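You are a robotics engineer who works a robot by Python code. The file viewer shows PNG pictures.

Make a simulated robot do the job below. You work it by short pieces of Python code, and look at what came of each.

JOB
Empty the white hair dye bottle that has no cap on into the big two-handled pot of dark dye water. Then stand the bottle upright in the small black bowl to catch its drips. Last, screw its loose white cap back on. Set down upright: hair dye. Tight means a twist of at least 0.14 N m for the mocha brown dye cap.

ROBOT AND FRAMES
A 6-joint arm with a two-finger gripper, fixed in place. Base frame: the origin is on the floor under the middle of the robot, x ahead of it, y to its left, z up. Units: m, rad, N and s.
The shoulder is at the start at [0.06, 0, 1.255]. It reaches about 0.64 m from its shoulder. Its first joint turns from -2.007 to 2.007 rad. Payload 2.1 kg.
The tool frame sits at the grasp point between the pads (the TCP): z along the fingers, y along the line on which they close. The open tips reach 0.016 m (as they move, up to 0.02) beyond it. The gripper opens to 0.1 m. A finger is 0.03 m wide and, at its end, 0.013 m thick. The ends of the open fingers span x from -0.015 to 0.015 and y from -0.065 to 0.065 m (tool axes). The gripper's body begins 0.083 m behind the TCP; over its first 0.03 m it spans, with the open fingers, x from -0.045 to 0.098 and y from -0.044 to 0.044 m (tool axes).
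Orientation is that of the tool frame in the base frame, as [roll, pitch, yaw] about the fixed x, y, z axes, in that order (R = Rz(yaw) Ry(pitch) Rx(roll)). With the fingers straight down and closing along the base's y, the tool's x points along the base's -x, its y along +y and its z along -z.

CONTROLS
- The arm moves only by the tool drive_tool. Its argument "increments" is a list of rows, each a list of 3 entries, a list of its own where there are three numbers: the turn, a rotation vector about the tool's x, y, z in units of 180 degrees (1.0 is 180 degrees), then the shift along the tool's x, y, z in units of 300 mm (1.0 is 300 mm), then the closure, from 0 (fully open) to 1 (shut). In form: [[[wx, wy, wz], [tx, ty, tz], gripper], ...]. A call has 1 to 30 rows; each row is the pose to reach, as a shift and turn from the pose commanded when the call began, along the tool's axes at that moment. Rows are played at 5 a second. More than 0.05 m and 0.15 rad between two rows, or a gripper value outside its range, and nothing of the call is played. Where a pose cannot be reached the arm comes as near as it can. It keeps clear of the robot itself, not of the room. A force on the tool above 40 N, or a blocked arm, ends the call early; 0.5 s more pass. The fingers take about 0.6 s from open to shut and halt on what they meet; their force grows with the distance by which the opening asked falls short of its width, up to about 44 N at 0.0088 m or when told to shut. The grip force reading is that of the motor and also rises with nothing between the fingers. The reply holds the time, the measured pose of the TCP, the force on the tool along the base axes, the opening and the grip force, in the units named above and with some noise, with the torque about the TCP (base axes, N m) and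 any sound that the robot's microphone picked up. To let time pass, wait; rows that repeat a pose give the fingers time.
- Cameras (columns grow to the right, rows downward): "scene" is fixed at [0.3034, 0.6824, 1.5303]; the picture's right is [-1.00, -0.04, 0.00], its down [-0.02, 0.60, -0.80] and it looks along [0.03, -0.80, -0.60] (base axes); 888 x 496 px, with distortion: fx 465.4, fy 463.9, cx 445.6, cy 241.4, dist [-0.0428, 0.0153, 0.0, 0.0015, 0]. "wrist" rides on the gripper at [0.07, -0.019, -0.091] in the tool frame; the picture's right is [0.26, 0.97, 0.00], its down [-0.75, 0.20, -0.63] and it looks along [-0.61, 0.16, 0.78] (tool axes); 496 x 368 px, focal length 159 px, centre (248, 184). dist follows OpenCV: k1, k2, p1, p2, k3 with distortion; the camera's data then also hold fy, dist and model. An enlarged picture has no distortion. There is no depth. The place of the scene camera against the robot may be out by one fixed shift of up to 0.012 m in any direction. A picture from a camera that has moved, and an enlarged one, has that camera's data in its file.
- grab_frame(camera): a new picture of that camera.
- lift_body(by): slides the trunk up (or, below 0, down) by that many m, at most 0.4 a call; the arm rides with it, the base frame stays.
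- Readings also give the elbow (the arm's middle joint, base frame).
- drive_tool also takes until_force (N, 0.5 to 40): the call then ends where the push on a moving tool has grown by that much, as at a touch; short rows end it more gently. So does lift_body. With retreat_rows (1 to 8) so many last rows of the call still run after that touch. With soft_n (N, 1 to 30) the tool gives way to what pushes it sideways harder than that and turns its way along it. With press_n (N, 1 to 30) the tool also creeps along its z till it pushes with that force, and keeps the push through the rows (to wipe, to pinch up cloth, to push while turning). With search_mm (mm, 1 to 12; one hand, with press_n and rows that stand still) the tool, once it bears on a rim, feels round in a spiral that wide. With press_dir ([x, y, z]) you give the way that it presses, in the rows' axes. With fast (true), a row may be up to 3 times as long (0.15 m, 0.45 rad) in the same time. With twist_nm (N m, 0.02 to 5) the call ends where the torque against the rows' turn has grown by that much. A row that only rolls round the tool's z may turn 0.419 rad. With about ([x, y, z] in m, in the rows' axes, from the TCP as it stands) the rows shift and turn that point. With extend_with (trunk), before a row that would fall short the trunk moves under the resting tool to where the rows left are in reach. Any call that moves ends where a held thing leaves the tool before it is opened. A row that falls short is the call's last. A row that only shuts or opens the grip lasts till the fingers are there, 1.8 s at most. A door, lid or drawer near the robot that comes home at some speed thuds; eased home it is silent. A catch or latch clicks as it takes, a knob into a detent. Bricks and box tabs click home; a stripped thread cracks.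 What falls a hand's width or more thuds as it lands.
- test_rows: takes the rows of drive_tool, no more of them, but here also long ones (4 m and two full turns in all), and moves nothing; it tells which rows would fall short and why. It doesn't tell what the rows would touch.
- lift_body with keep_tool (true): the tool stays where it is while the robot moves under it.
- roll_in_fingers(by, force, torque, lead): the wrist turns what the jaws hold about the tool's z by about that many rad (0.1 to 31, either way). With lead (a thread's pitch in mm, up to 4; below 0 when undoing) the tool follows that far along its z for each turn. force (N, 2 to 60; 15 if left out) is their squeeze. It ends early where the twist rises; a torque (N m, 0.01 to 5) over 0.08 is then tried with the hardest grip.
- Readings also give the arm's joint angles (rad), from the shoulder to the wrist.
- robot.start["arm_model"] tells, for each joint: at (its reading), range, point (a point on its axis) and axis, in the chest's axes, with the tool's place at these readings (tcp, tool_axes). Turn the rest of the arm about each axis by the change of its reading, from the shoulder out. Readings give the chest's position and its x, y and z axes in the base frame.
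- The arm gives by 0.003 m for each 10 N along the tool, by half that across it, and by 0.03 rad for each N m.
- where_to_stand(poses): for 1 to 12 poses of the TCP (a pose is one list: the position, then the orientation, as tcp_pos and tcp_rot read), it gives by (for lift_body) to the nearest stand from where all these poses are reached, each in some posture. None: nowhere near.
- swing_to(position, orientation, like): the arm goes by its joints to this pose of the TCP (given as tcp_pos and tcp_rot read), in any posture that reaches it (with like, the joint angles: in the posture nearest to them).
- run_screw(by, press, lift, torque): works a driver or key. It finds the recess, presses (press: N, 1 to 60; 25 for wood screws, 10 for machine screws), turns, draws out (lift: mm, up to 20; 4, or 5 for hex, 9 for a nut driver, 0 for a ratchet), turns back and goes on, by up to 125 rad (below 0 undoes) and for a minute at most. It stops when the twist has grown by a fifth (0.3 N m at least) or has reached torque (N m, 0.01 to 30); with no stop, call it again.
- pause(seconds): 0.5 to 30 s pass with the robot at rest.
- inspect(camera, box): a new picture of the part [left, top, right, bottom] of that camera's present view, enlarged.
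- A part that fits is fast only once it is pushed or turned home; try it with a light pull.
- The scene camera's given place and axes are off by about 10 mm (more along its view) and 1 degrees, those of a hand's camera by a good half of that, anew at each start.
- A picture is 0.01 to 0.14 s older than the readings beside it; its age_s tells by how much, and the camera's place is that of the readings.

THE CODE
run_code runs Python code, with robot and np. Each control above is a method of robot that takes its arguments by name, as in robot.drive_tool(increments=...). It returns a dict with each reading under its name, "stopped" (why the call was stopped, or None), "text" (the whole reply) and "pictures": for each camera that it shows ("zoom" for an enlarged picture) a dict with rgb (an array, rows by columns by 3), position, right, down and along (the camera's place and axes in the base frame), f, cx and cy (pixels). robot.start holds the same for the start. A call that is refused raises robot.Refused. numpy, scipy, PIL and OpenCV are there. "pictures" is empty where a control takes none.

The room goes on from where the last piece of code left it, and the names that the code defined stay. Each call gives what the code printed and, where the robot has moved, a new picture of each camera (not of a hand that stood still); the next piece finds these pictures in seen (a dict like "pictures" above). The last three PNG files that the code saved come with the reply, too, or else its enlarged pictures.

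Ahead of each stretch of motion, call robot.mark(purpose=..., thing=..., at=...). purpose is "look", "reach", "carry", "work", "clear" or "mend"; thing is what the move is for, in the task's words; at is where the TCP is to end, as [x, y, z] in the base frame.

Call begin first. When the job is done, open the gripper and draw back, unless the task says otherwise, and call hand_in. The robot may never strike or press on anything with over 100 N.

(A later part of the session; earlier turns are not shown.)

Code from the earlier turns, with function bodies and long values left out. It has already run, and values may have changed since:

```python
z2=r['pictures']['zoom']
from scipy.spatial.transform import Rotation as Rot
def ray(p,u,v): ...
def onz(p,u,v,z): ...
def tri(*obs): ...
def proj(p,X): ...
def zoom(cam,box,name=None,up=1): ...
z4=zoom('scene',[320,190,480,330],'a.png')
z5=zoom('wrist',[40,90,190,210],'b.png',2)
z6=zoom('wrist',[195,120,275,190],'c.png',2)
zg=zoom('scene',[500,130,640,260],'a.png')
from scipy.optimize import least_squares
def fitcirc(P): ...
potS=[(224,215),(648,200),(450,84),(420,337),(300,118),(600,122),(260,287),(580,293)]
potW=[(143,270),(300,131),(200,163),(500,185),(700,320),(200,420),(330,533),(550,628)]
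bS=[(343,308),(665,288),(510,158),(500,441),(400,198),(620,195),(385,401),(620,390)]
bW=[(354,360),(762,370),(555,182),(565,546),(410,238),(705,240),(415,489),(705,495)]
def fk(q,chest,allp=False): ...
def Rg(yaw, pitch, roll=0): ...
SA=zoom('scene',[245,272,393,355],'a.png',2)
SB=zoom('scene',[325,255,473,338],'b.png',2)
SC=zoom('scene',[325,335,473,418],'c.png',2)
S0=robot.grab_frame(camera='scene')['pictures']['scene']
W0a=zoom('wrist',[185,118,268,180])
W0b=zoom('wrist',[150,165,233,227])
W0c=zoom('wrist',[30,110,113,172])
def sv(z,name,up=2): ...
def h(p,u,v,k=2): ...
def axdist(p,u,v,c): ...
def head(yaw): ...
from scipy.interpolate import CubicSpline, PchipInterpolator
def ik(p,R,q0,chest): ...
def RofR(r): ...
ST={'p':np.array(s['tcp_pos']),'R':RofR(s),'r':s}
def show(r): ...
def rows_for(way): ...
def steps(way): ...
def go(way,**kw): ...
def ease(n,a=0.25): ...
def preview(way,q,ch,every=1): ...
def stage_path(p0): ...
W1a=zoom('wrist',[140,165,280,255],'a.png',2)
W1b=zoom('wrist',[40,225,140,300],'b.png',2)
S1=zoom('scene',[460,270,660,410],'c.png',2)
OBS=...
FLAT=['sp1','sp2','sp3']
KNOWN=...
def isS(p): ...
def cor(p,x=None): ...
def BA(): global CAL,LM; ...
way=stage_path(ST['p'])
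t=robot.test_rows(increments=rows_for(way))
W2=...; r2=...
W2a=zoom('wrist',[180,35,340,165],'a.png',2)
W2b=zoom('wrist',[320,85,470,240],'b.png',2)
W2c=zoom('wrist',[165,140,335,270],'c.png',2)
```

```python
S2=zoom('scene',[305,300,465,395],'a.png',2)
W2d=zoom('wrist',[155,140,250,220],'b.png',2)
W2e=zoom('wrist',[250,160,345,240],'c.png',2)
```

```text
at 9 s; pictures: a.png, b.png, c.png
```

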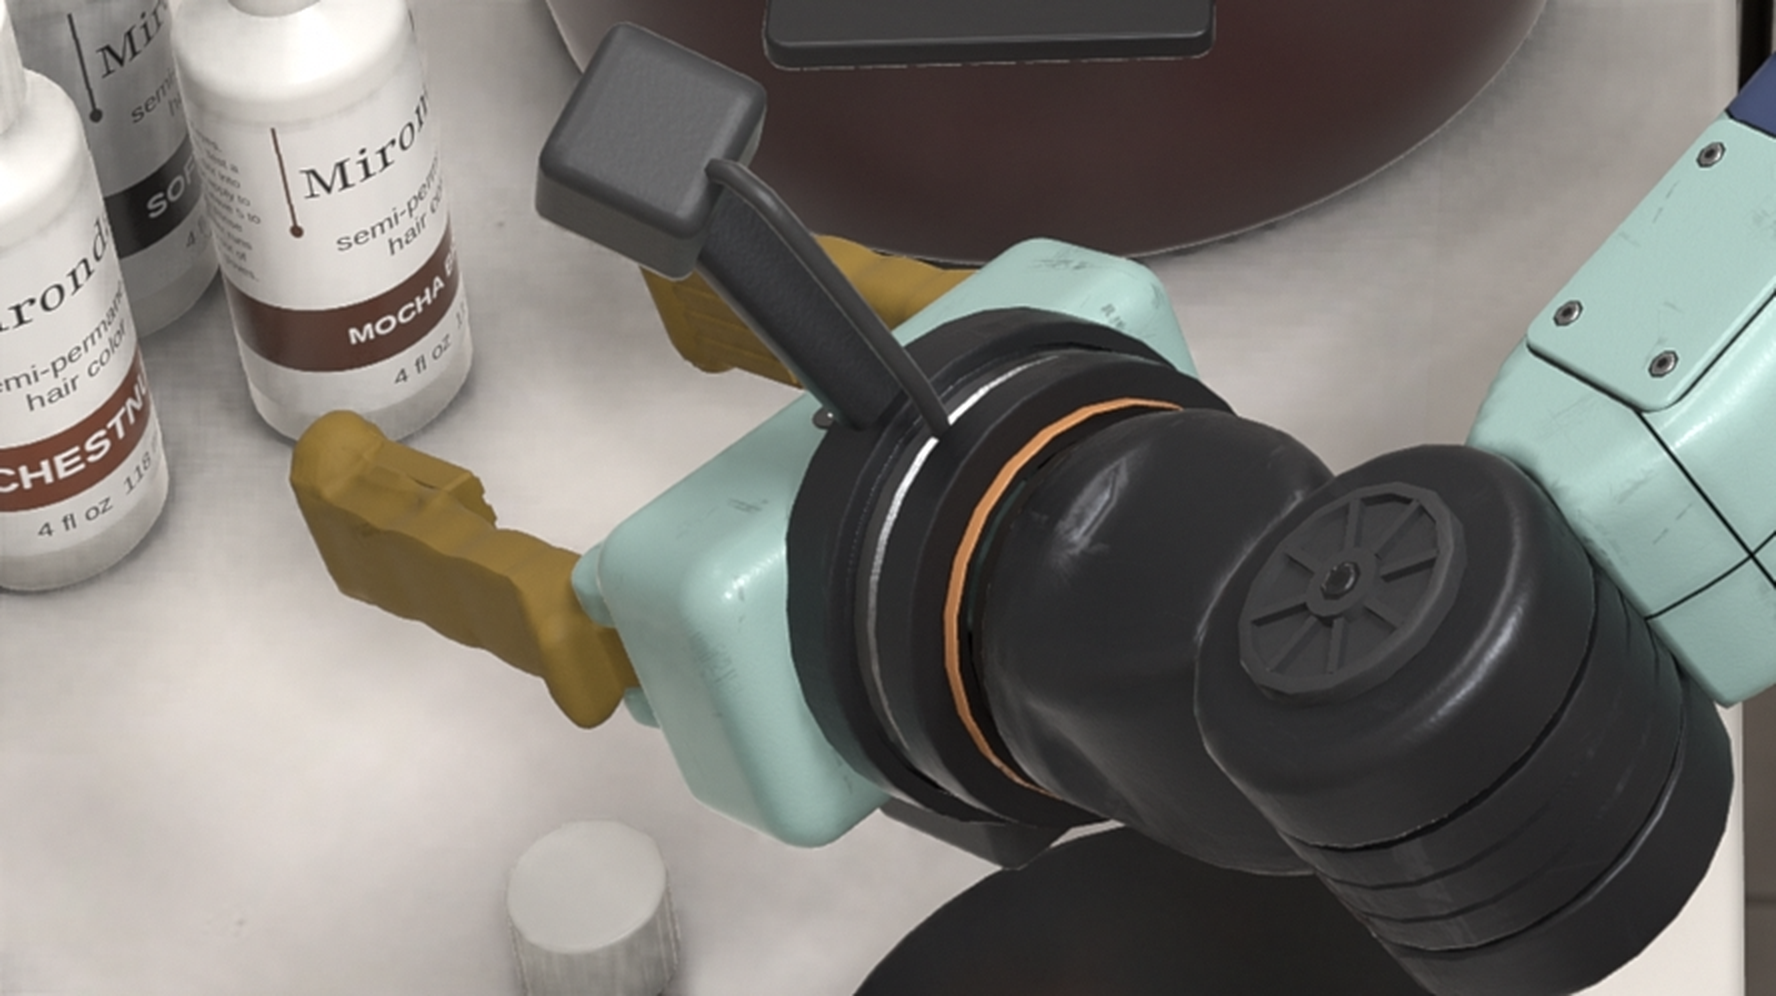

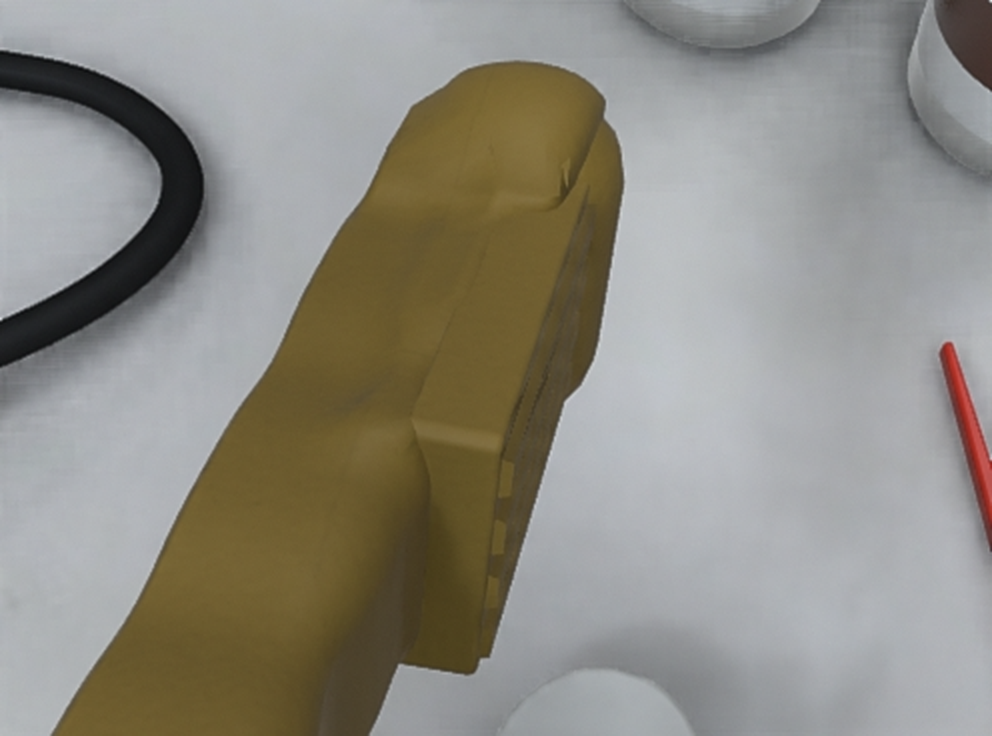

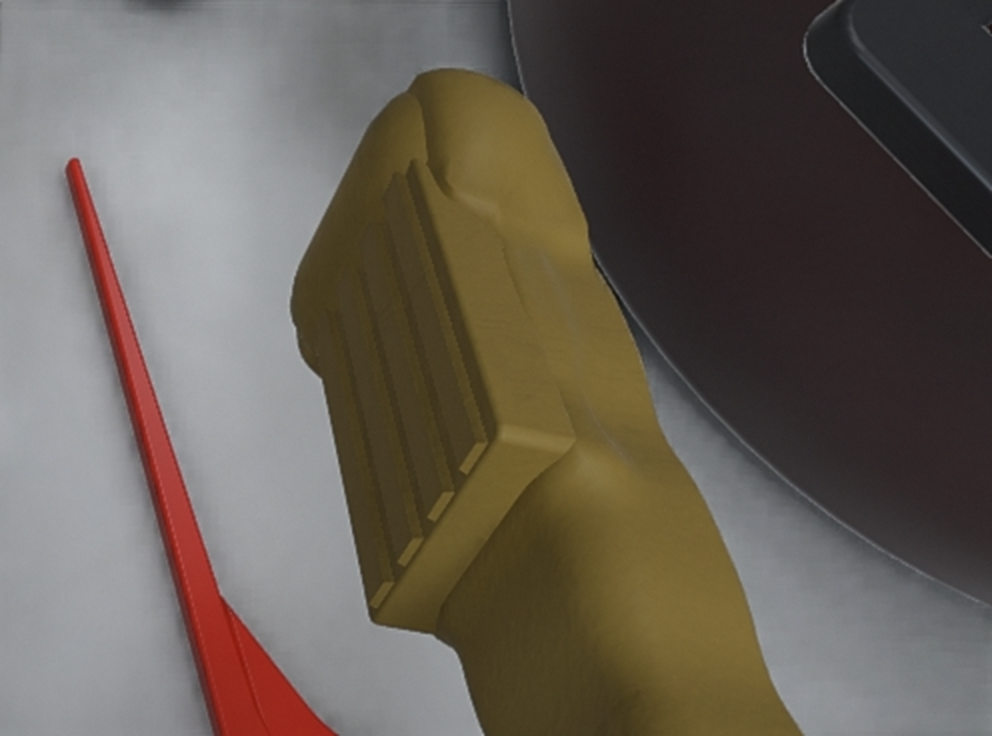

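```python
OBS['combtip'].append(h(W2e,73,159))
OBS['root'].append(h(W2c,667,642))
OBS['cap'].append(h(W2c,288,475))
OBS['ches'].append(h(W2a,378,111))
OBS['hin'].append(h(W2b,549,613))
OBS['hin2']=[h(SB,650,519),h(W2b,302,370)]
OBS['riv1'].append(h(W2b,771,168));OBS['riv2'].append(h(W2b,634,61))
OBS['mouth']=[h(SA,961,220),h(W2a,674,268)]
OBS['blk']=[h(SA,654,98),h(W2a,597,70)]
OBS['dotm']=[h(SA,996,596),h(W2a,498,538)]
OBS['dotb']=[h(SA,767,463),h(W2a,482,383)]
OBS['sp4']=[h(SA,1229,589),h(W2a,616,654)];FLAT.append('sp4')
BA()
Rt=RofR(r2);pt=np.array(r2['tcp_pos'])
def ontool(p,u,v,x,Rt=Rt,pt=pt):
    o,d=ray(cor(p),u,v);o=Rt.T@(o-pt);d=Rt.T@d;return o+d*(x-o[0])/d[0]
print('pad corners L',ontool(*h(W2d,503,440),0.0115),ontool(*h(W2d,476,672),-0.0115))
print('pad corners R',ontool(*h(W2e,497,435),0.0115),ontool(*h(W2e,372,622),-0.0115))
print('L outer',[ontool(*h(W2d,u,v),0.009) for u,v in [(411,107),(360,205),(265,375),(130,625)]])
print('L tip',ontool(*h(W2d,520,62),0.012),ontool(*h(W2d,604,100),0.012))
print('heel',ontool(*h(W2,163,620),0.008),ontool(*h(W2,761,660),0.008),'pivots',ontool(*h(W2,276,640),0.013),ontool(*h(W2,709,665),0.013))
print('housing',[ontool(*h(S2,u,v),0.021) for u,v in [(603,545),(700,590),(1030,240),(1150,265)]])
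print('housing low',[ontool(*h(S2,u,v),-0.021) for u,v in [(700,800),(820,845)]])
```

```text
combtip [0.5215 0.0949 0.8228] [0.2 0.  0.1 0.2]
tooth [0.3193 0.1435 0.8229] [0.1 0.2 0. ]
root [0.4117 0.1272 0.8247] [0.3 0.3 0.2]
sp1 [0.3652 0.0839 0.8195] [0.1 0.2]
sp2 [0.3616 0.1016 0.8195] [0.2 0.2]
sp3 [0.5395 0.2119 0.8194] [0.2 0.1 0.3]
cap [0.4886 0.1812 0.8389] [0.5 0.2 0.5 0.5]
ches [0.6086 0.0863 0.9435] [0.2 0.4 0.3]
hin [0.3991 0.0636 0.939 ] [0.3 0.6 0.3]
riv1 [ 0.4179 -0.1969  0.9289] [0.4 0.5 0.1]
riv2 [ 0.473  -0.1931  0.9287] [0.3 0.2 0.2]
hin2 [0.4557 0.0686 0.94  ] [0.2 0.2]
mouth [0.5586 0.0515 0.9412] [0. 0.]
blk [0.6134 0.0268 0.9435] [0. 0.]
dotm [0.558  0.071  0.8789] [0. 0.]
dotb [0.6017 0.0441 0.8806] [0.1 0.1]
sp4 [0.5404 0.0111 0.8195] [0. 0.]
known [-0.0001  0.0005 -0.0007]
known [-0.0003  0.0007 -0.0011]
known [-0.0005  0.0012 -0.0008]
cal [ 0.0201  0.0064  0.0062 -0.0132  0.0121  0.0121  0.0056 -0.0012 -0.0017
  0.     -0.0026  0.0049] 
sd [0.0038 0.0033 0.003  0.0022 0.0032 0.002  0.0022 0.0029 0.0035 0.0011
 0.0011 0.0018 0.0014 0.0012 0.0021] 9.130497010108549
pad corners L [ 0.0115 -0.0281 -0.0236] [-0.0115 -0.0284 -0.0215]
pad corners R [ 0.0115  0.0252 -0.0244] [-0.0115  0.0272 -0.0218]
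L outer [array([ 0.009 , -0.0429,  0.0138]), array([ 0.009 , -0.0426, -0.0003]), array([ 0.009 , -0.0425, -0.0193]), array([ 0.009 , -0.0422, -0.0387])]
L tip [ 0.012  -0.0361  0.0191] [ 0.012  -0.0291  0.0163]
heel [ 0.008 -0.048 -0.075] [ 0.008   0.0457 -0.0751] pivots [ 0.013  -0.0325 -0.0771] [ 0.013   0.0299 -0.077 ]
housing [array([ 0.021 , -0.0407, -0.0868]), array([ 0.021 , -0.0417, -0.1138]), array([ 0.021 ,  0.0395, -0.0861]), array([ 0.021 ,  0.041 , -0.1142])]
housing low [array([-0.021 , -0.0427, -0.0871]), array([-0.021 , -0.0412, -0.116 ])]
at 9 s; pictures: none, as the robot has not moved
```

```python
SYM=[(h(W2d,503,440),h(W2e,497,435),0.0115),(h(W2d,476,672),h(W2e,372,622),-0.0115),(h(W2,163,620),h(W2,761,660),0.008),(h(W2,276,640),h(W2,709,665),0.013)]
def BA():
    global CAL,LM
    names=list(OBS);X0=np.array([tri(*OBS[n])[0] for n in names])
    R2=RofR(r2);p2=np.array(r2['tcp_pos'])
    def f(x,rep=False):
        res=[x[0:3]/.012,x[3:6]/.011,x[6:9]/.007,x[9:12]/.004];X=x[12:].reshape(-1,3)
        for n,P in zip(names,X):
            es=[]
            for p,u,v in OBS[n]:
                o,d=ray(cor(p,x),u,v);e=np.cross(d,P-o);res.append(e/(0.0004+0.0006*np.linalg.norm(P-o)*(0.3 if isS(p) else 1)));es.append(round(1000*np.linalg.norm(e),1))
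            if rep: print(n,P,np.array(es))
        zs=np.array([X[names.index(n),2] for n in FLAT]);res.append((zs-zs.mean())/.0003)
        for (p,u,v),P,sg in KNOWN:
            o,d=ray(cor(p,x),u,v);e=(o+d*((P-o)@d))-P;res.append(e/np.array(sg))
        for a,b,xx in SYM:
            ys=[]
            for p,u,v in (a,b):
                o,d=ray(cor(p,x),u,v);o=R2.T@(o-p2);d=R2.T@d;ys.append((o+d*(xx-o[0])/d[0])[1])
            res.append([np.mean(ys)/.0005])
            if rep: print('sym',round(np.mean(ys),4))
        return np.concatenate(res)
    sol=least_squares(f,np.r_[np.zeros(12),X0.ravel()]);CAL=sol.x[:12];LM=dict(zip(names,sol.x[12:].reshape(-1,3)))
    f(sol.x,True);print('cal',CAL,sol.cost)
BA()
B=LM['mouth'].copy()
print('r',[axdist(cor(SA),u/2,v/2,B) for u,v in [(860,410),(931,720),(1131,360),(1184,640)]],[axdist(cor(W2a),u/2,v/2,B) for u,v in [(445,583),(575,648),(660,512)]])
for z in (0.95,0.955,0.96):
    print(z,fitcirc([onz(cor(z4),u,v,z) for u,v in potS]),fitcirc([onz(cor(z5),u/2,v/2,z) for u,v in potW]))
bW1=[(439,455),(911,470),(690,610),(660,321),(520,572),(850,560),(500,362),(850,375)]
for z in (0.868,0.872,0.876):
    print(z,fitcirc([onz(cor(z2),u,v,z) for u,v in bS])[:2],fitcirc([onz(cor(z6),u/2,v/2,z) for u,v in bW])[:2],fitcirc([onz(cor(W1a),u/2,v/2,z) for u,v in bW1])[:2])
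HC=[onz(cor(SB),290,294,0.9395),onz(cor(SB),1093/2,575/2,0.9395)];print(HC)
```

```text
combtip [0.5207 0.0947 0.8236] [0.2 0.1 0.1 0.1]
tooth [0.3187 0.1438 0.8236] [0.3 0.2 0.2]
root [0.4111 0.1272 0.8255] [0.3 0.3 0.2]
sp1 [0.3644 0.0841 0.8203] [0.1 0.2]
sp2 [0.3609 0.1017 0.8203] [0.2 0.2]
sp3 [0.539  0.2116 0.8203] [0.1 0.1 0.3]
cap [0.488  0.1811 0.8398] [0.5 0.2 0.5 0.5]
ches [0.6078 0.0858 0.9443] [0.2 0.4 0.3]
hin [0.3983 0.0636 0.9398] [0.3 0.6 0.3]
riv1 [ 0.4167 -0.1979  0.9287] [0.4 0.6 0.2]
riv2 [ 0.4719 -0.1941  0.9286] [0.2 0.2 0.2]
hin2 [0.4548 0.0691 0.9413] [0.2 0.2]
mouth [0.5577 0.0511 0.942 ] [0.1 0.1]
blk [0.6123 0.0264 0.9443] [0.1 0.1]
dotm [0.5571 0.0707 0.8797] [0.1 0.1]
dotb [0.6006 0.0439 0.8816] [0.1 0.1]
sp4 [0.5395 0.0111 0.8203] [0.1 0.1]
sym -0.0004
sym 0.0004
sym -0.0001
sym -0.0002
cal [ 0.0195  0.0088  0.0074 -0.0144  0.0111  0.012   0.005  -0.0036  0.0003
  0.0013 -0.0026  0.004 ] 10.512371799634353
r [np.float64(-0.02091276838889236), np.float64(-0.020815547296385118), np.float64(0.021224856205236283), np.float64(0.021384096010843897)] [np.float64(-0.0200102017160053), np.float64(0.02153490869900348), np.float64(0.021875656432140827)]
0.95 (array([ 0.4369, -0.0812]), np.float64(0.12153165109898688), np.float64(0.0012403675350778631)) (array([ 0.4359, -0.0843]), np.float64(0.12189504551030482), np.float64(0.002457523905540715))
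0.955 (array([ 0.4358, -0.0744]), np.float64(0.12045460492726233), np.float64(0.0012293750644490342)) (array([ 0.4318, -0.0803]), np.float64(0.12026312894051132), np.float64(0.0024246228637863354))
0.96 (array([ 0.4348, -0.0677]), np.float64(0.11937755875553722), np.float64(0.0012183825938212461)) (array([ 0.4278, -0.0764]), np.float64(0.11863121237071914), np.float64(0.002391721822030013))
0.868 (array([0.3795, 0.2472]), np.float64(0.06188978133181785)) (array([0.3812, 0.2519]), np.float64(0.062255312495825596)) (array([0.385 , 0.2509]), np.float64(0.06231165212077807))
0.872 (array([0.3791, 0.2499]), np.float64(0.06150667531626375)) (array([0.379 , 0.2516]), np.float64(0.06170858026557202)) (array([0.3796, 0.2501]), np.float64(0.0609670910602463))
0.876 (array([0.3787, 0.2526]), np.float64(0.061123569300709106)) (array([0.3768, 0.2512]), np.float64(0.061161848035318885)) (array([0.3742, 0.2492]), np.float64(0.059622529999714555))
[array([0.4637, 0.0821, 0.9395]), array([0.3875, 0.0773, 0.9395])]
at 9 s; pictures: none, as the robot has not moved
```

```python
ZT=0.820
B=np.array([0.558,0.0513,0.]);POT=np.array([0.4365,-0.081,0.954]);BOWL=np.array([0.379,0.2505,ZT])
YG,PG=-47,15
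RG_=Rg(YG,PG);right=RG_[:,1]
G=B+[0,0,0.883]-0.002*head(YG)+0.0005*right
pre=G-0.04*head(YG)+[0,0,0.002]
def bez(P,t):
    P=[np.array(p,float) for p in P]
    while len(P)>1: P=[a+(b-a)*t for a,b in zip(P,P[1:])]
    return P[0]
def slerp(Ra,Rb,t): return Ra@Rot.from_rotvec(Rot.from_matrix(Ra.T@Rb).as_rotvec()*t).as_matrix()
# obstacles as points
th=np.linspace(0,2*np.pi,120)
def ring(c,r,z): return np.c_[c[0]+r*np.cos(th),c[1]+r*np.sin(th),np.full(len(th),z)]
OB={'pot':np.vstack([ring(POT,.121,z) for z in (.946,.954)]+[ring(POT,.112,.954)]+[ring(POT,.116,z) for z in np.arange(.83,.95,.01)]),
 'handle':np.vstack([np.linspace(a,b,30)+[0,0,dz] for a,b in [(HC[0],HC[1]),(HC[0],HC[0]+[.003,-.05,0]),(HC[1],HC[1]+[.003,-.05,0])] for dz in (0.001,-.008)]),
 'ches':np.vstack([ring(LM['ches'],.0212,z) for z in np.arange(.83,.918,.005)]+[ring(LM['ches'],.014,z) for z in (.925,.935,.944)]),
 'blk':np.vstack([ring(LM['blk'],.0212,z) for z in np.arange(.83,.918,.005)]+[ring(LM['blk'],.014,z) for z in (.925,.935,.944)]),
 'bowl':ring(BOWL,.062,.873),'cap':ring(LM['cap'],.014,.84)}
def clear(p,R,w):
    boxes=[([-.015,w/2,-.06],[.015,w/2+.0148,.02]),([-.015,-w/2-.0148,-.06],[.015,-w/2,.02]),([-.012,-.048,-.085],[.012,.048,-.06]),([-.023,-.044,-.12],[.023,.044,-.083]),([-.046,-.025,-.13],[0,.025,-.083]),([0,-.04,-.125],[.098,.005,-.08]),([-.04,-.04,-.26],[.04,.04,-.118])]
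    out={}
    for k,P in OB.items():
        L=(P-p)@R;out[k]=min(np.linalg.norm(np.maximum(0,np.maximum(np.array(a)-L,L-np.array(b))),axis=1).min() for a,b in boxes)
    return out
def clearway(way):
    cs=[clear(*w) for w in way];return {k:round(min(c[k] for c in cs),4) for k in OB}
print('grasp',clearway([(G-t*head(YG),RG_,.047) for t in np.linspace(0,.04,9)]))
p0,R0=ST['p'],ST['R']
way=[(bez([p0,pre-0.025*head(YG)+[0,0,.005]-0.004*right,pre],t),slerp(R0,RG_,t),0.046) for t in ease(8,.35)]
print(clearway(way),steps(way))
chest=np.array(ST['r']['chest position'])
preview(way[-1:]+[(G,RG_,0)],ST['r']['joint angles'],chest)
if min(clearway(way).values())>0.005:
    robot.mark(purpose='reach',thing='white hair dye bottle with no cap',at=G.tolist())
    r=r3=go(way)
    W3a=zoom('wrist',[140,30,380,230],'a.png',2)
    S3=zoom('scene',[265,275,425,375],'b.png',2)
```

```text
grasp {'pot': np.float64(0.0243), 'handle': np.float64(0.0039), 'ches': np.float64(0.0009), 'blk': np.float64(0.013), 'bowl': np.float64(0.012), 'cap': np.float64(0.0201)}
{'pot': np.float64(0.0289), 'handle': np.float64(0.019), 'ches': np.float64(0.0144), 'blk': np.float64(0.0528), 'bowl': np.float64(0.014), 'cap': np.float64(0.0221)} (np.float64(0.022653638009280535), 0.03751618663569098)
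0 [0.529 0.082 0.885] [-0.63  1.25  0.    0.89 -1.41  1.33 -1.03] 0.0 [0.384 0.237 0.942]
1 [0.556 0.052 0.883] [-0.53  1.31  0.    0.77 -1.44  1.26 -1.11] 0.0 [0.411 0.208 0.94 ]
time: 10.9
tcp_pos: [0.5288, 0.0824, 0.8864]
tcp_rot: [3.14, -1.303, -0.817]
wrist_force: [0.5, -0.9, 0.2]
torque: [-0.03, 0.01, -0.03]
width: 0.046
finger_force: 0.1
joint angles: [-0.632, 1.237, 0.0, 0.911, -1.407, 1.33, -1.03]
elbow: [0.2313, 0.1269, 1.03]
joints allow a turn about the tool's z of: [4.014, -1.92]
trunk travel left (down, up): [-0.62, 0.37]
chest position: [-0.0012, 0.0005, 0.9851]
chest axes: [[1.0, 0.0, -0.0001], [0.0, 1.0, -0.0002], [0.0001, 0.0002, 1.0]]
err [-0.0002  0.0007  0.0014] [0.0041 0.0044 0.0018]
at 11 s; pictures: scene, wrist, a.png, b.png
```

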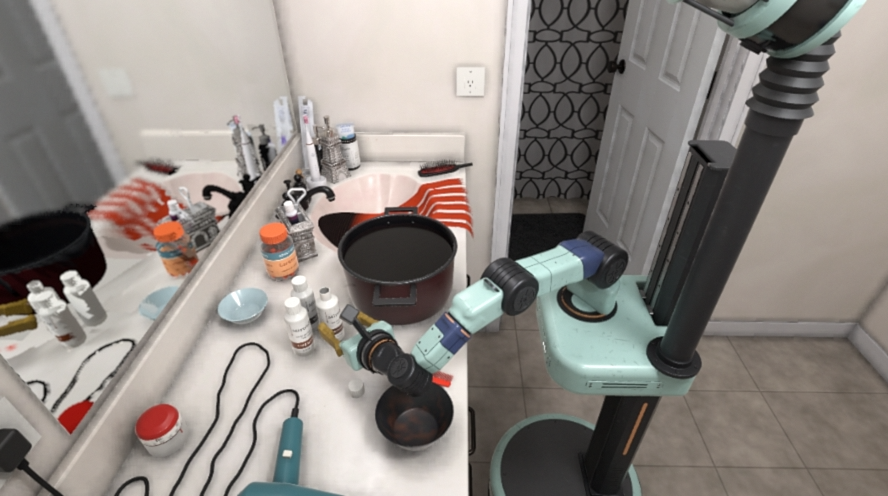

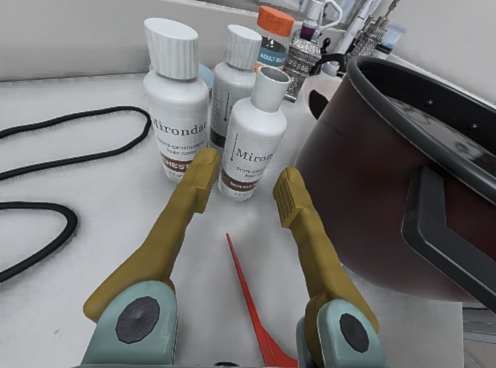

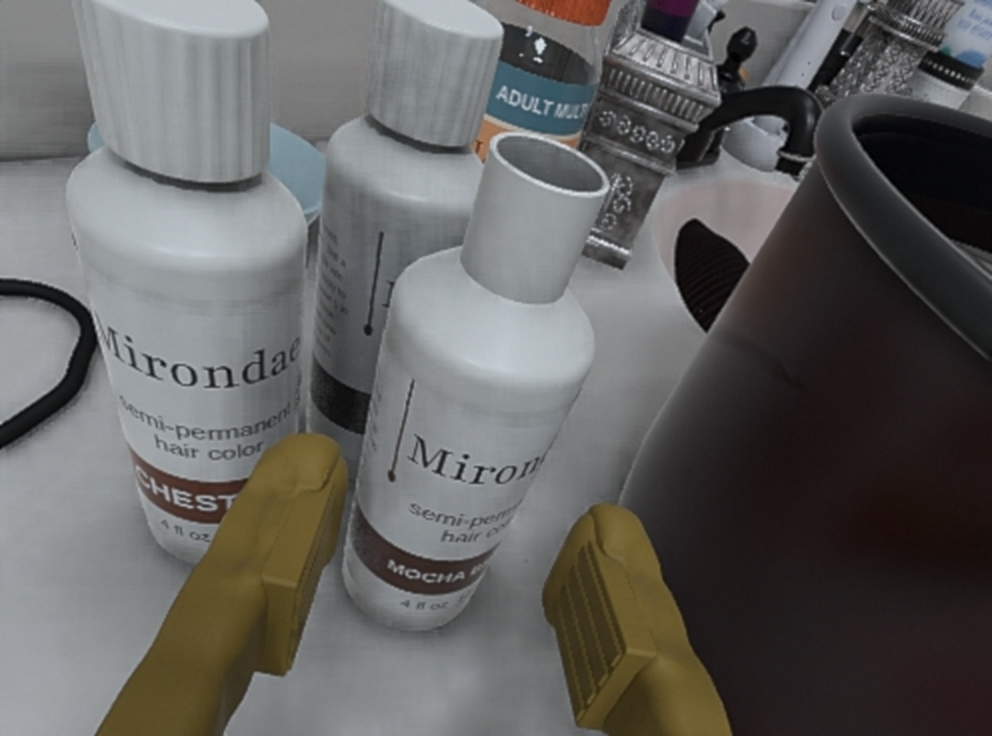

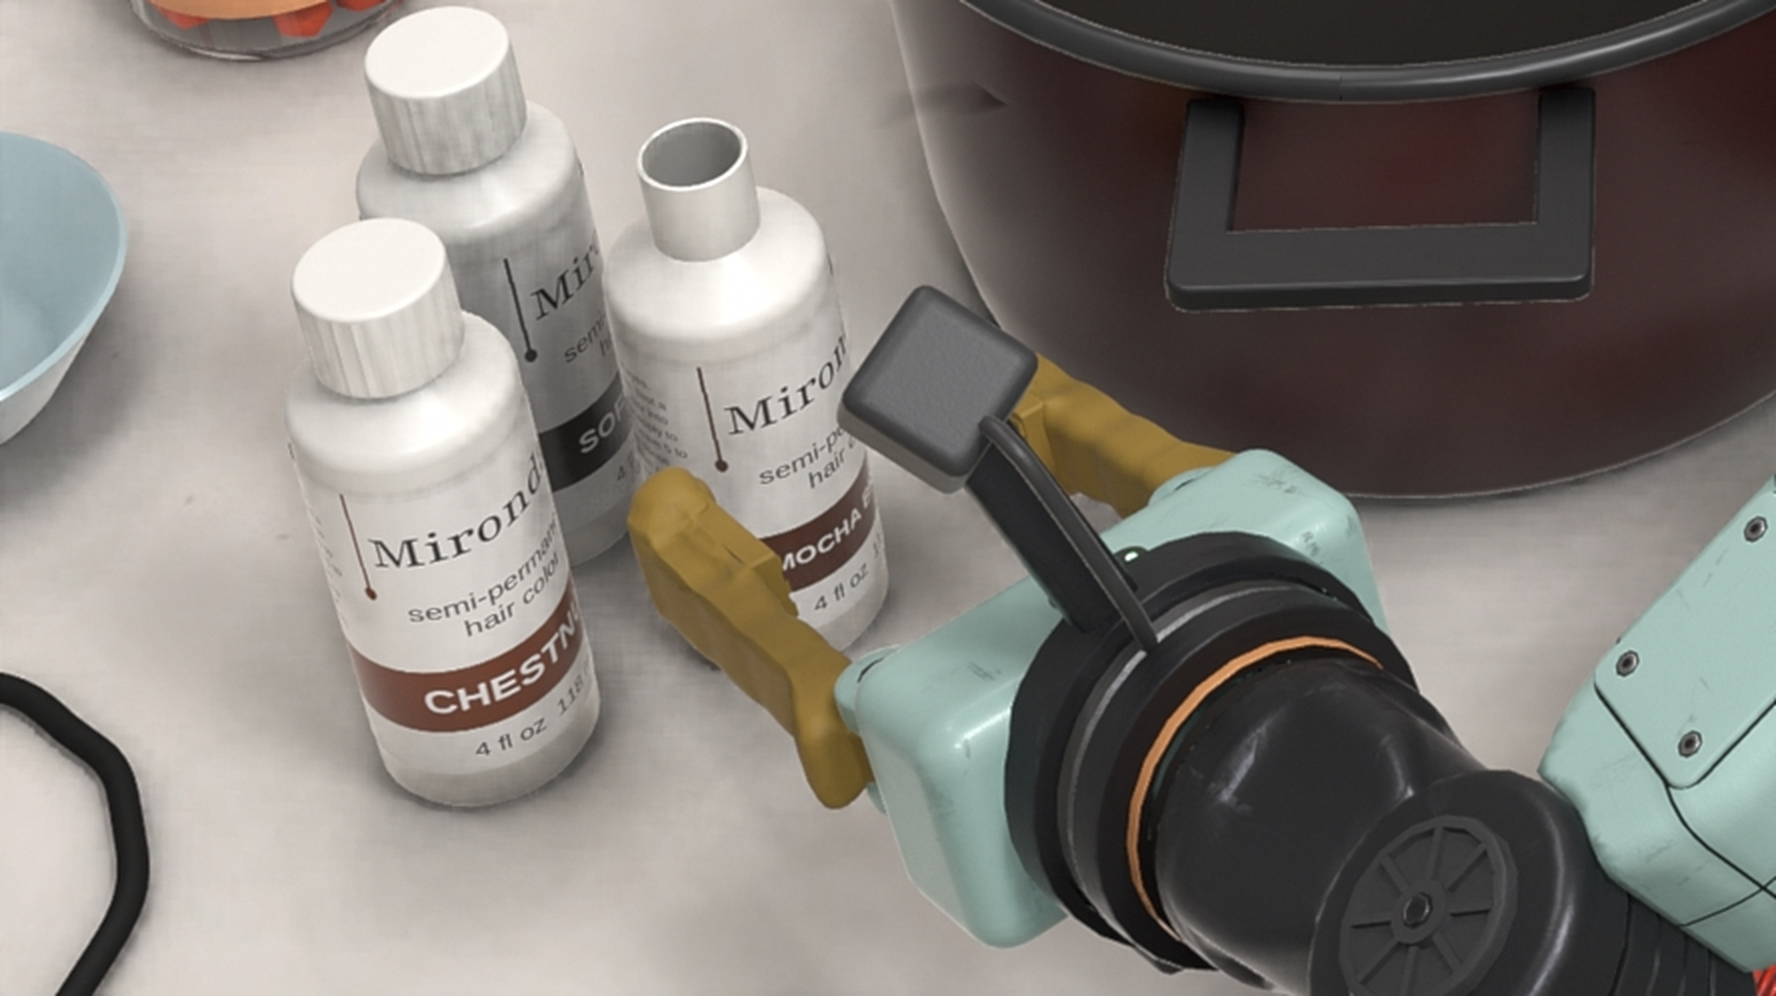

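```python
OBS['mouth'].append(h(W3a,548,164));OBS['dotm'].append(h(W3a,392,475));OBS['dotb'].append(h(W3a,368,330))
BA()
R3=RofR(r3);p3=np.array(r3['tcp_pos'])
print('pads',ontool(*h(W3a,297,583),.0115,R3,p3),ontool(*h(W3a,627,655),.0115,R3,p3),ontool(*h(W3a,286,674),-.0115,R3,p3),ontool(*h(W3a,577,726),-.0115,R3,p3))
print('mocha edges',[round(axdist(cor(W3a),u/2,v/2,B),4) for u,v in [(386,320),(353,520),(575,400),(500,553)]])
print('ches edges',[round(axdist(cor(W3a),u/2,v/2,LM['ches']),4) for u,v in [(80,270),(135,485),(305,270),(301,400)]])
for k in ('mouth','ches'): print(k,(LM[k]-p3)@right,(LM[k]-p3)@head(YG))
print((B-p3)@right,(G-p3)@right)
```

```text
combtip [0.5209 0.0945 0.8233] [0.2 0.1 0.1 0.1]
tooth [0.3188 0.1438 0.8233] [0.3 0.3 0.2]
root [0.4112 0.1272 0.8253] [0.3 0.3 0.2]
sp1 [0.3645 0.0841 0.8201] [0.1 0.2]
sp2 [0.361  0.1017 0.8201] [0.2 0.2]
sp3 [0.5393 0.2114 0.8201] [0.2 0.1 0.3]
cap [0.4882 0.181  0.8396] [0.5 0.2 0.5 0.5]
ches [0.6079 0.0855 0.9441] [0.2 0.4 0.3]
hin [0.3984 0.0634 0.9396] [0.3 0.6 0.3]
riv1 [ 0.4167 -0.1981  0.9283] [0.4 0.6 0.2]
riv2 [ 0.4718 -0.1944  0.9283] [0.2 0.2 0.2]
hin2 [0.4549 0.0688 0.941 ] [0.2 0.2]
mouth [0.5581 0.05   0.9411] [0.2 0.2 0.2]
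blk [0.6125 0.026  0.944 ] [0.1 0.1]
dotm [0.5575 0.0701 0.879 ] [0.  0.1 0. ]
dotb [0.6012 0.0429 0.8806] [0.1 0.3 0.1]
sp4 [0.5396 0.011  0.8201] [0.1 0.1]
sym -0.0003
sym 0.0004
sym -0.0002
sym -0.0002
cal [ 0.0187  0.0089  0.0079 -0.0144  0.0105  0.0119  0.0046 -0.0039  0.001
  0.0013 -0.0027  0.0042] 10.870725267537713
pads [ 0.0115 -0.0239 -0.0243] [ 0.0115  0.026  -0.0263] [-0.0115 -0.0242 -0.0217] [-0.0115  0.028  -0.0226]
mocha edges [np.float64(-0.0202), np.float64(-0.0196), np.float64(0.0221), np.float64(0.0233)]
ches edges [np.float64(-0.0213), np.float64(-0.0219), np.float64(0.0212), np.float64(0.0218)]
mouth 0.0006137236398728474 0.04366545061188718
ches -0.06001564617725112 0.051666779501973334
-0.00014537908933606253 0.00035462091066391303
at 11 s; pictures: none, as the robot has not moved
```

```python
G=G+0.0005*right
p0=ST['p']
way=[(p0+(G-p0)*t,RG_,0.046) for t in np.linspace(0,1,9)[1:]]
r=go(way,until_force=4)
if not r['stopped']:
    r=r4=go([(G,RG_,0.0365)])
    W4a=zoom('wrist',[110,30,380,250],'a.png',2)
    S4=zoom('scene',[265,275,425,375],'b.png',1)
```

```text
time: 12.9
tcp_pos: [0.5562, 0.0523, 0.8843]
tcp_rot: [3.137, -1.304, -0.814]
wrist_force: [-0.1, 0.5, 0.1]
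torque: [-0.01, 0.01, -0.01]
width: 0.046
finger_force: 0.0
joint angles: [-0.534, 1.293, 0.0, 0.798, -1.436, 1.257, -1.103]
elbow: [0.2477, 0.1107, 1.0176]
joints allow a turn about the tool's z of: [4.014, -1.92]
trunk travel left (down, up): [-0.62, 0.37]
chest position: [-0.0012, 0.0005, 0.9851]
chest axes: [[1.0, 0.0, -0.0002], [0.0, 1.0, -0.0001], [0.0002, 0.0001, 1.0]]
err [0.0003 0.0002 0.0013] [0.0028 0.0043 0.0019]
time: 13.7
tcp_pos: [0.5561, 0.0526, 0.8842]
tcp_rot: [-3.124, -1.31, -0.839]
wrist_force: [-0.5, -0.5, 0.9]
mean force: [0.07, -0.47, 0.16]
torque: [0.0, 0.0, 0.01]
width: 0.0405
finger_force: 16.9
joint angles: [-0.536, 1.297, 0.0, 0.799, -1.445, 1.258, -1.089]
elbow: [0.2477, 0.1107, 1.0176]
joints allow a turn about the tool's z of: [4.014, -1.92]
trunk travel left (down, up): [-0.62, 0.37]
chest position: [-0.0013, 0.0005, 0.9851]
chest axes: [[1.0, 0.0, 0.0], [0.0, 1.0, -0.0002], [0.0, 0.0002, 1.0]]
err [0.0002 0.0005 0.0012] [ 0.0023 -0.004  -0.0017]
at 14 s; pictures: scene, wrist, a.png, b.png
```

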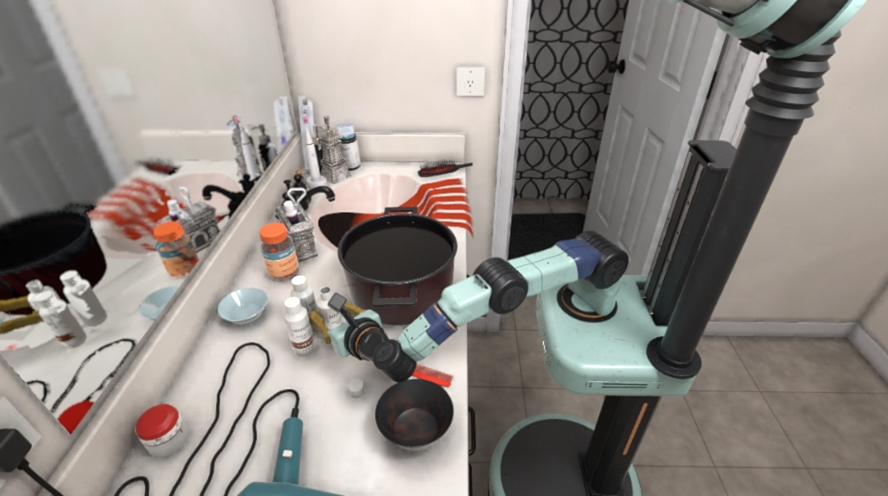

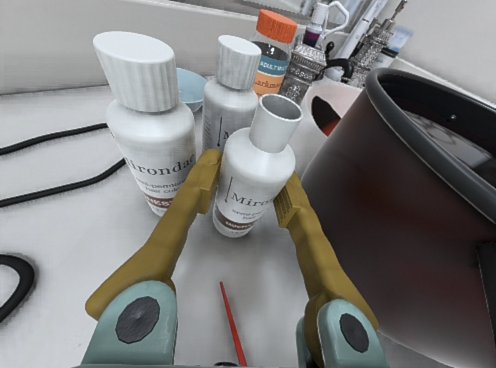

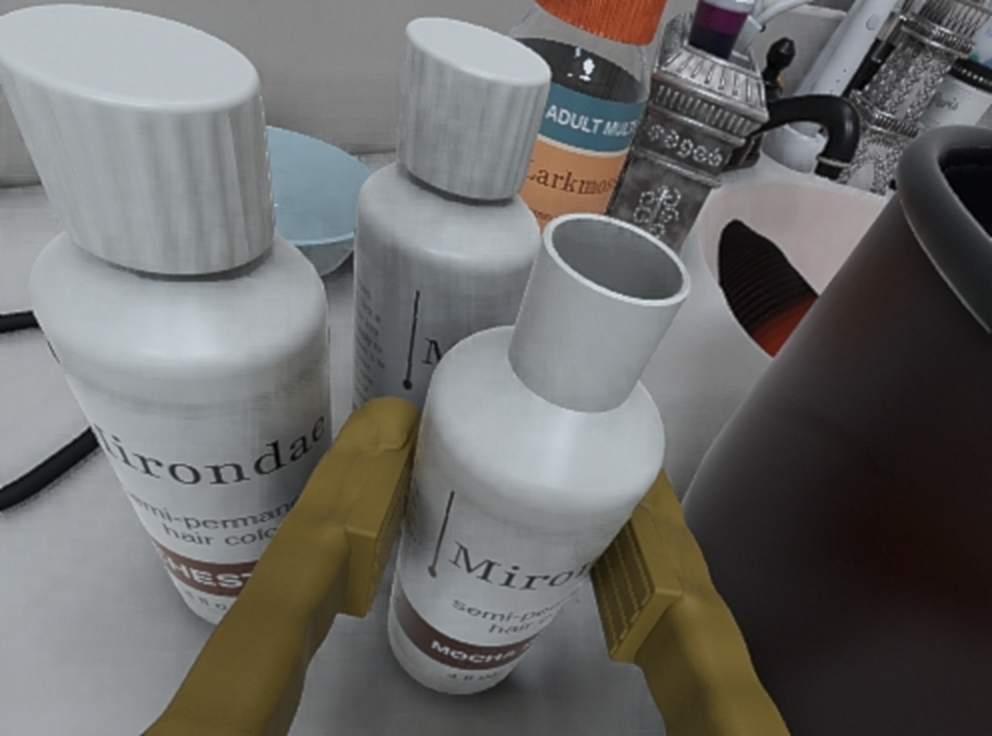

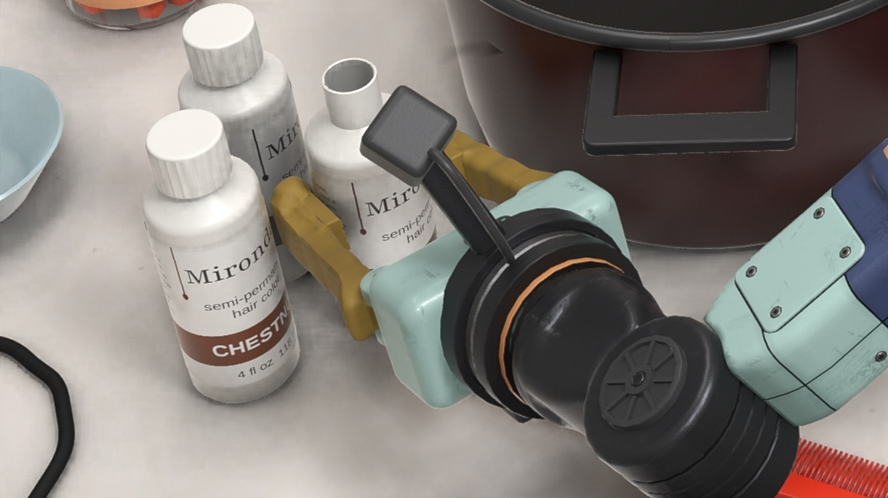

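```python
WB=0.0365
R4=RofR(r4);p4=np.array(r4['tcp_pos'])
M4,e=tri((cor(W4a),616/2,259/2),(cor(S4),349,76));print(M4,e)
m_t=R4.T@(M4-p4);a_t=R4.T@np.array([0,0,1.]);print(m_t,a_t)
def bclear(p,R):
    m=p+R@m_t;a=R@a_t;out={}
    for k,P in OB.items():
        L=P-m;z=L@a;rr=np.linalg.norm(L-np.outer(z,a),axis=1)
        out[k]=np.hypot(np.maximum(0,rr-.0212),np.maximum(0,np.maximum(z,-.122-z))).min()
    return out
def bway(way):
    cs=[bclear(p,R) for p,R,w in way];return {k:round(float(min(c[k] for c in cs)),4) for k in OB}
H=head(YG)
def at(al,ri,z,o=G): return np.r_[(o+al*H+ri*right)[:2],z]
PP=lambda ri,z: at(0.0,ri,z,POT)
keys=np.array([G,at(-.006,0,.889),at(-.025,-.001,.897),at(-.04,-.004,.925),at(-.04,-.004,.98),at(-.03,0,1.025),at(-.01,.04,1.046),PP(-.065,1.043)])
def spl(keys,ts):
    d=np.r_[0,np.cumsum(np.linalg.norm(np.diff(keys,axis=0),axis=1))];return PchipInterpolator(d/d[-1],keys)(ts)
way=[(p,RG_,WB) for p in spl(keys,ease(22,.35))]
print(clearway(way),bway(way),steps(way))
for w in way[:9]: print({k:round(float(v),4) for k,v in clear(*w).items()})
q=preview(way,r4['joint angles'],chest,3)
KR=[0,45,90,130,168]
fri=PchipInterpolator(KR,[-.065,-.072,-.075,-.058,-.022]);fz=PchipInterpolator(KR,[1.043,1.03,1.006,1.028,1.06]);fp=PchipInterpolator(KR,[15,15,13,8,3])
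def pour(rho): return (PP(float(fri(rho)),float(fz(rho))),Rg(YG,float(fp(rho)),rho),WB)
pw=[pour(x) for x in np.linspace(0,168,15)]
print(clearway(pw),bway(pw));preview(pw,q,chest,3)
for p,R,w in pw: print((p+R@m_t-POT).round(3),round(np.degrees(np.arccos((R@a_t)[2]))))
```

```text
[0.558  0.0478 0.9392] [0.0001, 0.0001]
[ 0.0544  0.0016 -0.0095] [ 0.9662 -0.0045 -0.2578]
{'pot': np.float64(0.029), 'handle': np.float64(0.0029), 'ches': np.float64(0.0066), 'blk': np.float64(0.0138), 'bowl': np.float64(0.0232), 'cap': np.float64(0.0302)} {'pot': 0.0244, 'handle': 0.0482, 'ches': 0.0206, 'blk': 0.0166, 'bowl': 0.1474, 'cap': 0.0792} (np.float64(0.022967066100270196), 0.0)
{'pot': 0.029, 'handle': 0.0032, 'ches': 0.0067, 'blk': 0.0138, 'bowl': 0.0232, 'cap': 0.0302}
{'pot': 0.029, 'handle': 0.0029, 'ches': 0.0067, 'blk': 0.0165, 'bowl': 0.0254, 'cap': 0.0324}
{'pot': 0.0292, 'handle': 0.003, 'ches': 0.0066, 'blk': 0.0217, 'bowl': 0.0274, 'cap': 0.0344}
{'pot': 0.03, 'handle': 0.0069, 'ches': 0.007, 'blk': 0.031, 'bowl': 0.0281, 'cap': 0.035}
{'pot': 0.0319, 'handle': 0.0043, 'ches': 0.0093, 'blk': 0.0403, 'bowl': 0.031, 'cap': 0.0377}
{'pot': 0.035, 'handle': 0.0064, 'ches': 0.0139, 'blk': 0.0494, 'bowl': 0.0406, 'cap': 0.0486}
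{'pot': 0.0328, 'handle': 0.0124, 'ches': 0.0195, 'blk': 0.0568, 'bowl': 0.0516, 'cap': 0.0652}
{'pot': 0.0318, 'handle': 0.0181, 'ches': 0.0245, 'blk': 0.0614, 'bowl': 0.0689, 'cap': 0.0845}
{'pot': 0.033, 'handle': 0.0294, 'ches': 0.0289, 'blk': 0.0666, 'bowl': 0.0883, 'cap': 0.1052}
0 [0.555 0.053 0.884] [-0.53  1.3   0.    0.79 -1.44  1.26 -1.1 ] 0.0 [0.41  0.208 0.941]
3 [0.544 0.066 0.894] [-0.58  1.24  0.    0.86 -1.43  1.29 -1.08] 0.0 [0.399 0.221 0.951]
6 [0.532 0.084 0.928] [-0.63  1.15  0.    0.88 -1.38  1.35 -1.15] 0.0 [0.387 0.239 0.985]
9 [0.532 0.084 0.989] [-0.63  1.04  0.    0.8  -1.35  1.39 -1.34] 0.0 [0.387 0.239 1.046]
12 [0.531 0.058 1.038] [-0.58  0.87  0.    0.88 -1.34  1.36 -1.44] 0.0 [0.386 0.214 1.095]
15 [0.508 0.006 1.046] [-0.49  0.59  0.    1.37 -1.42  1.23 -1.25] 0.0 [0.363 0.161 1.103]
18 [ 0.49  -0.026  1.044] [-0.42  0.45  0.    1.61 -1.48  1.16 -1.15] 0.0 [0.345 0.129 1.101]
21 [ 0.484 -0.037  1.043] [-0.4   0.41  0.    1.68 -1.5   1.14 -1.11] 0.0 [0.339 0.119 1.1  ]
{'pot': np.float64(0.0118), 'handle': np.float64(0.0354), 'ches': np.float64(0.1358), 'blk': np.float64(0.1026), 'bowl': np.float64(0.1445), 'cap': np.float64(0.1796)} {'pot': 0.0123, 'handle': 0.0579, 'ches': 0.0932, 'blk': 0.0637, 'bowl': 0.2401, 'cap': 0.2105}
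0 [ 0.484 -0.037  1.043] [-0.4   0.41  0.    1.68 -1.5   1.14 -1.11] 0.0 [0.339 0.119 1.1  ]
3 [ 0.488 -0.033  1.033] [-0.41  0.45  0.    1.66 -1.51  1.15 -0.46] 0.0 [0.344 0.123 1.09 ]
6 [ 0.491 -0.03   1.013] [-0.41  0.51  0.    1.69 -1.56  1.16  0.27] 0.0 [0.345 0.126 1.067]
9 [ 0.488 -0.033  1.012] [-0.42  0.52  0.    1.75 -1.63  1.19  0.99] 0.0 [0.341 0.125 1.055]
12 [ 0.471 -0.049  1.038] [-0.4   0.41  0.    1.88 -1.73  1.24  1.67] 0.0 [0.322 0.111 1.062]
14 [ 0.453 -0.066  1.06 ] [-0.37  0.3   0.    2.01 -1.8   1.26  2.13] 0.0 [0.303 0.095 1.072]
[0.05  0.04  0.144] 0
[0.043 0.034 0.14 ] 11
[0.036 0.029 0.133] 23
[0.029 0.024 0.123] 34
[0.022 0.021 0.111] 46
[0.017 0.019 0.095] 58
[0.012 0.019 0.076] 69
[0.009 0.02  0.059] 81
[0.008 0.022 0.048] 92
[0.005 0.022 0.042] 104
[0.003 0.022 0.04 ] 116
[0.003 0.022 0.039] 127
[0.003 0.022 0.041] 138
[0.002 0.02  0.045] 149
[0.001 0.017 0.053] 158
at 14 s; pictures: none, as the robot has not moved
```

```python
M4=np.array([.558,.0503,.9413]);m_t=R4.T@(M4-p4);print(m_t)
keys=np.array([G,at(-.006,0,.8875),at(-.026,-.002,.893),at(-.042,-.005,.922),at(-.042,-.005,.98),at(-.03,0,1.025),at(-.01,.04,1.046),PP(-.065,1.043)])
way=[(p,RG_,WB) for p in spl(keys,ease(22,.35))]
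print(clearway(way),bway(way),steps(way))
t=robot.test_rows(increments=rows_for(way+[pour(x) for x in (30,60,90,120,150,168)]));print(t['text'])
if 'every row' in t['text']:
    robot.mark(purpose='carry',thing='white hair dye bottle to the pot',at=way[-1][0].tolist())
    r=r5=go(way)
    W5a=zoom('wrist',[110,30,380,250],'a.png',2)
    S5=zoom('scene',[290,170,490,300],'b.png',1)
```

```text
[ 0.0559 -0.0001 -0.0118]
{'pot': np.float64(0.029), 'handle': np.float64(0.0029), 'ches': np.float64(0.0064), 'blk': np.float64(0.014), 'bowl': np.float64(0.023), 'cap': np.float64(0.0301)} {'pot': 0.0263, 'handle': 0.0478, 'ches': 0.0192, 'blk': 0.0178, 'bowl': 0.1435, 'cap': 0.0747} (np.float64(0.023101015409327817), 0.0)
every row is in reach
time: 18.5
tcp_pos: [0.4835, -0.0368, 1.0445]
tcp_rot: [3.133, -1.313, -0.814]
wrist_force: [-0.1, -0.3, -1.7]
torque: [0.03, -0.01, -0.01]
width: 0.0405
finger_force: 17.0
joint angles: [-0.403, 0.405, 0.0, 1.688, -1.508, 1.147, -1.11]
elbow: [0.1623, 0.0457, 1.1724]
joints allow a turn about the tool's z of: [4.014, -1.745]
trunk travel left (down, up): [-0.62, 0.37]
chest position: [-0.0011, 0.0005, 0.9851]
chest axes: [[1.0, 0.0, -0.0002], [0.0, 1.0, -0.0002], [0.0002, 0.0002, 1.0]]
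err [-0.0005 -0.0001  0.0015] [-0.0044 -0.0011 -0.002 ]
at 19 s; pictures: scene, wrist, a.png, b.png
```

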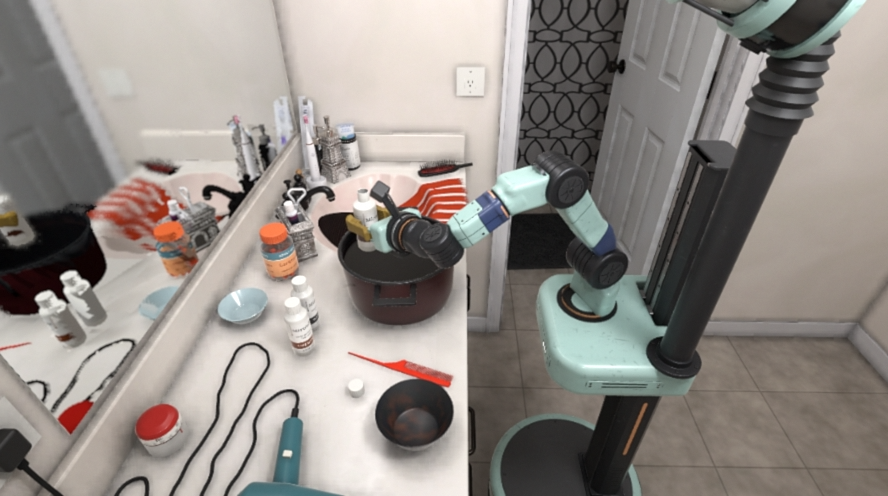

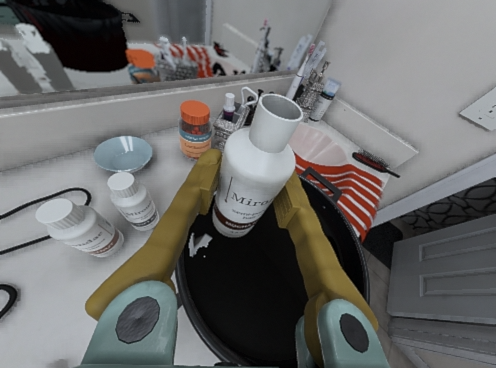

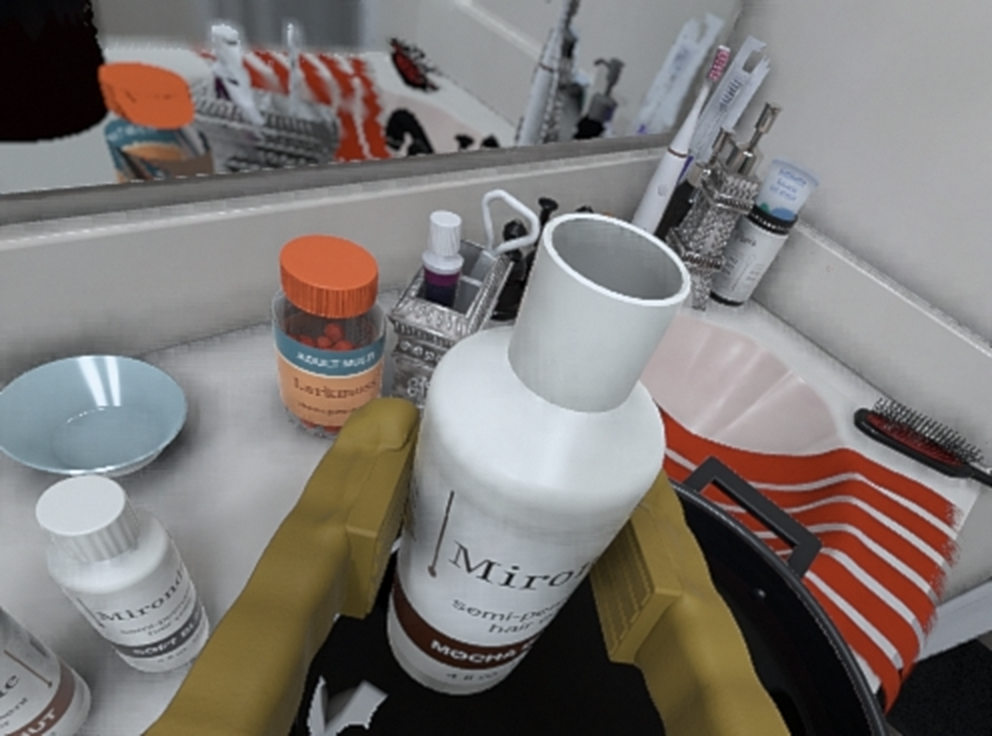

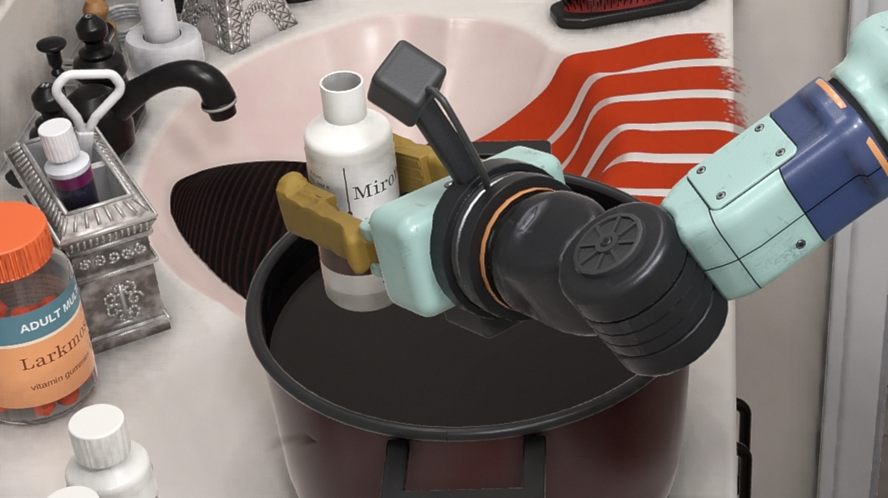

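```python
robot.mark(purpose='work',thing='empty the hair dye bottle into the pot',at=pour(168)[0].tolist())
inc=np.array([2,4,6,7,7,7,7,6,5,4,4,3.5]+[2.8]*17+[1.5]);rh=np.cumsum(inc);print(rh[-1])
way=[pour(x) for x in rh];print(steps(way))
r=go(way)
print(list(r['pictures']))
for k,p in r['pictures'].items():
    if k=='wrist': sv(p,'c.png')
zoom('wrist',[200,30,496,250],'a.png',2)
zoom('scene',[290,180,490,310],'b.png',1);
```

```text
111.59999999999995
(np.float64(0.002742225846277614), 0.1221730476396031)
time: 24.8
tcp_pos: [0.4864, -0.0338, 1.0144]
tcp_rot: [-1.767, 0.367, -2.458]
wrist_force: [-0.3, 0.0, -0.8]
torque: [0.01, -0.03, -0.02]
width: 0.0405
finger_force: 16.1
joint angles: [-0.417, 0.503, 0.0, 1.773, -1.648, 1.196, 1.061]
elbow: [0.1823, 0.0517, 1.1607]
joints allow a turn about the tool's z of: [1.92, -4.014]
trunk travel left (down, up): [-0.62, 0.37]
chest position: [-0.0013, 0.0004, 0.9851]
chest axes: [[1.0, 0.0, 0.0], [0.0, 1.0, -0.0001], [0.0, 0.0001, 1.0]]
err [-0.0003  0.0004 -0.0003] [-0.0036  0.0013  0.0049]
[]
at 25 s; pictures: scene, wrist, a.png, b.png
```

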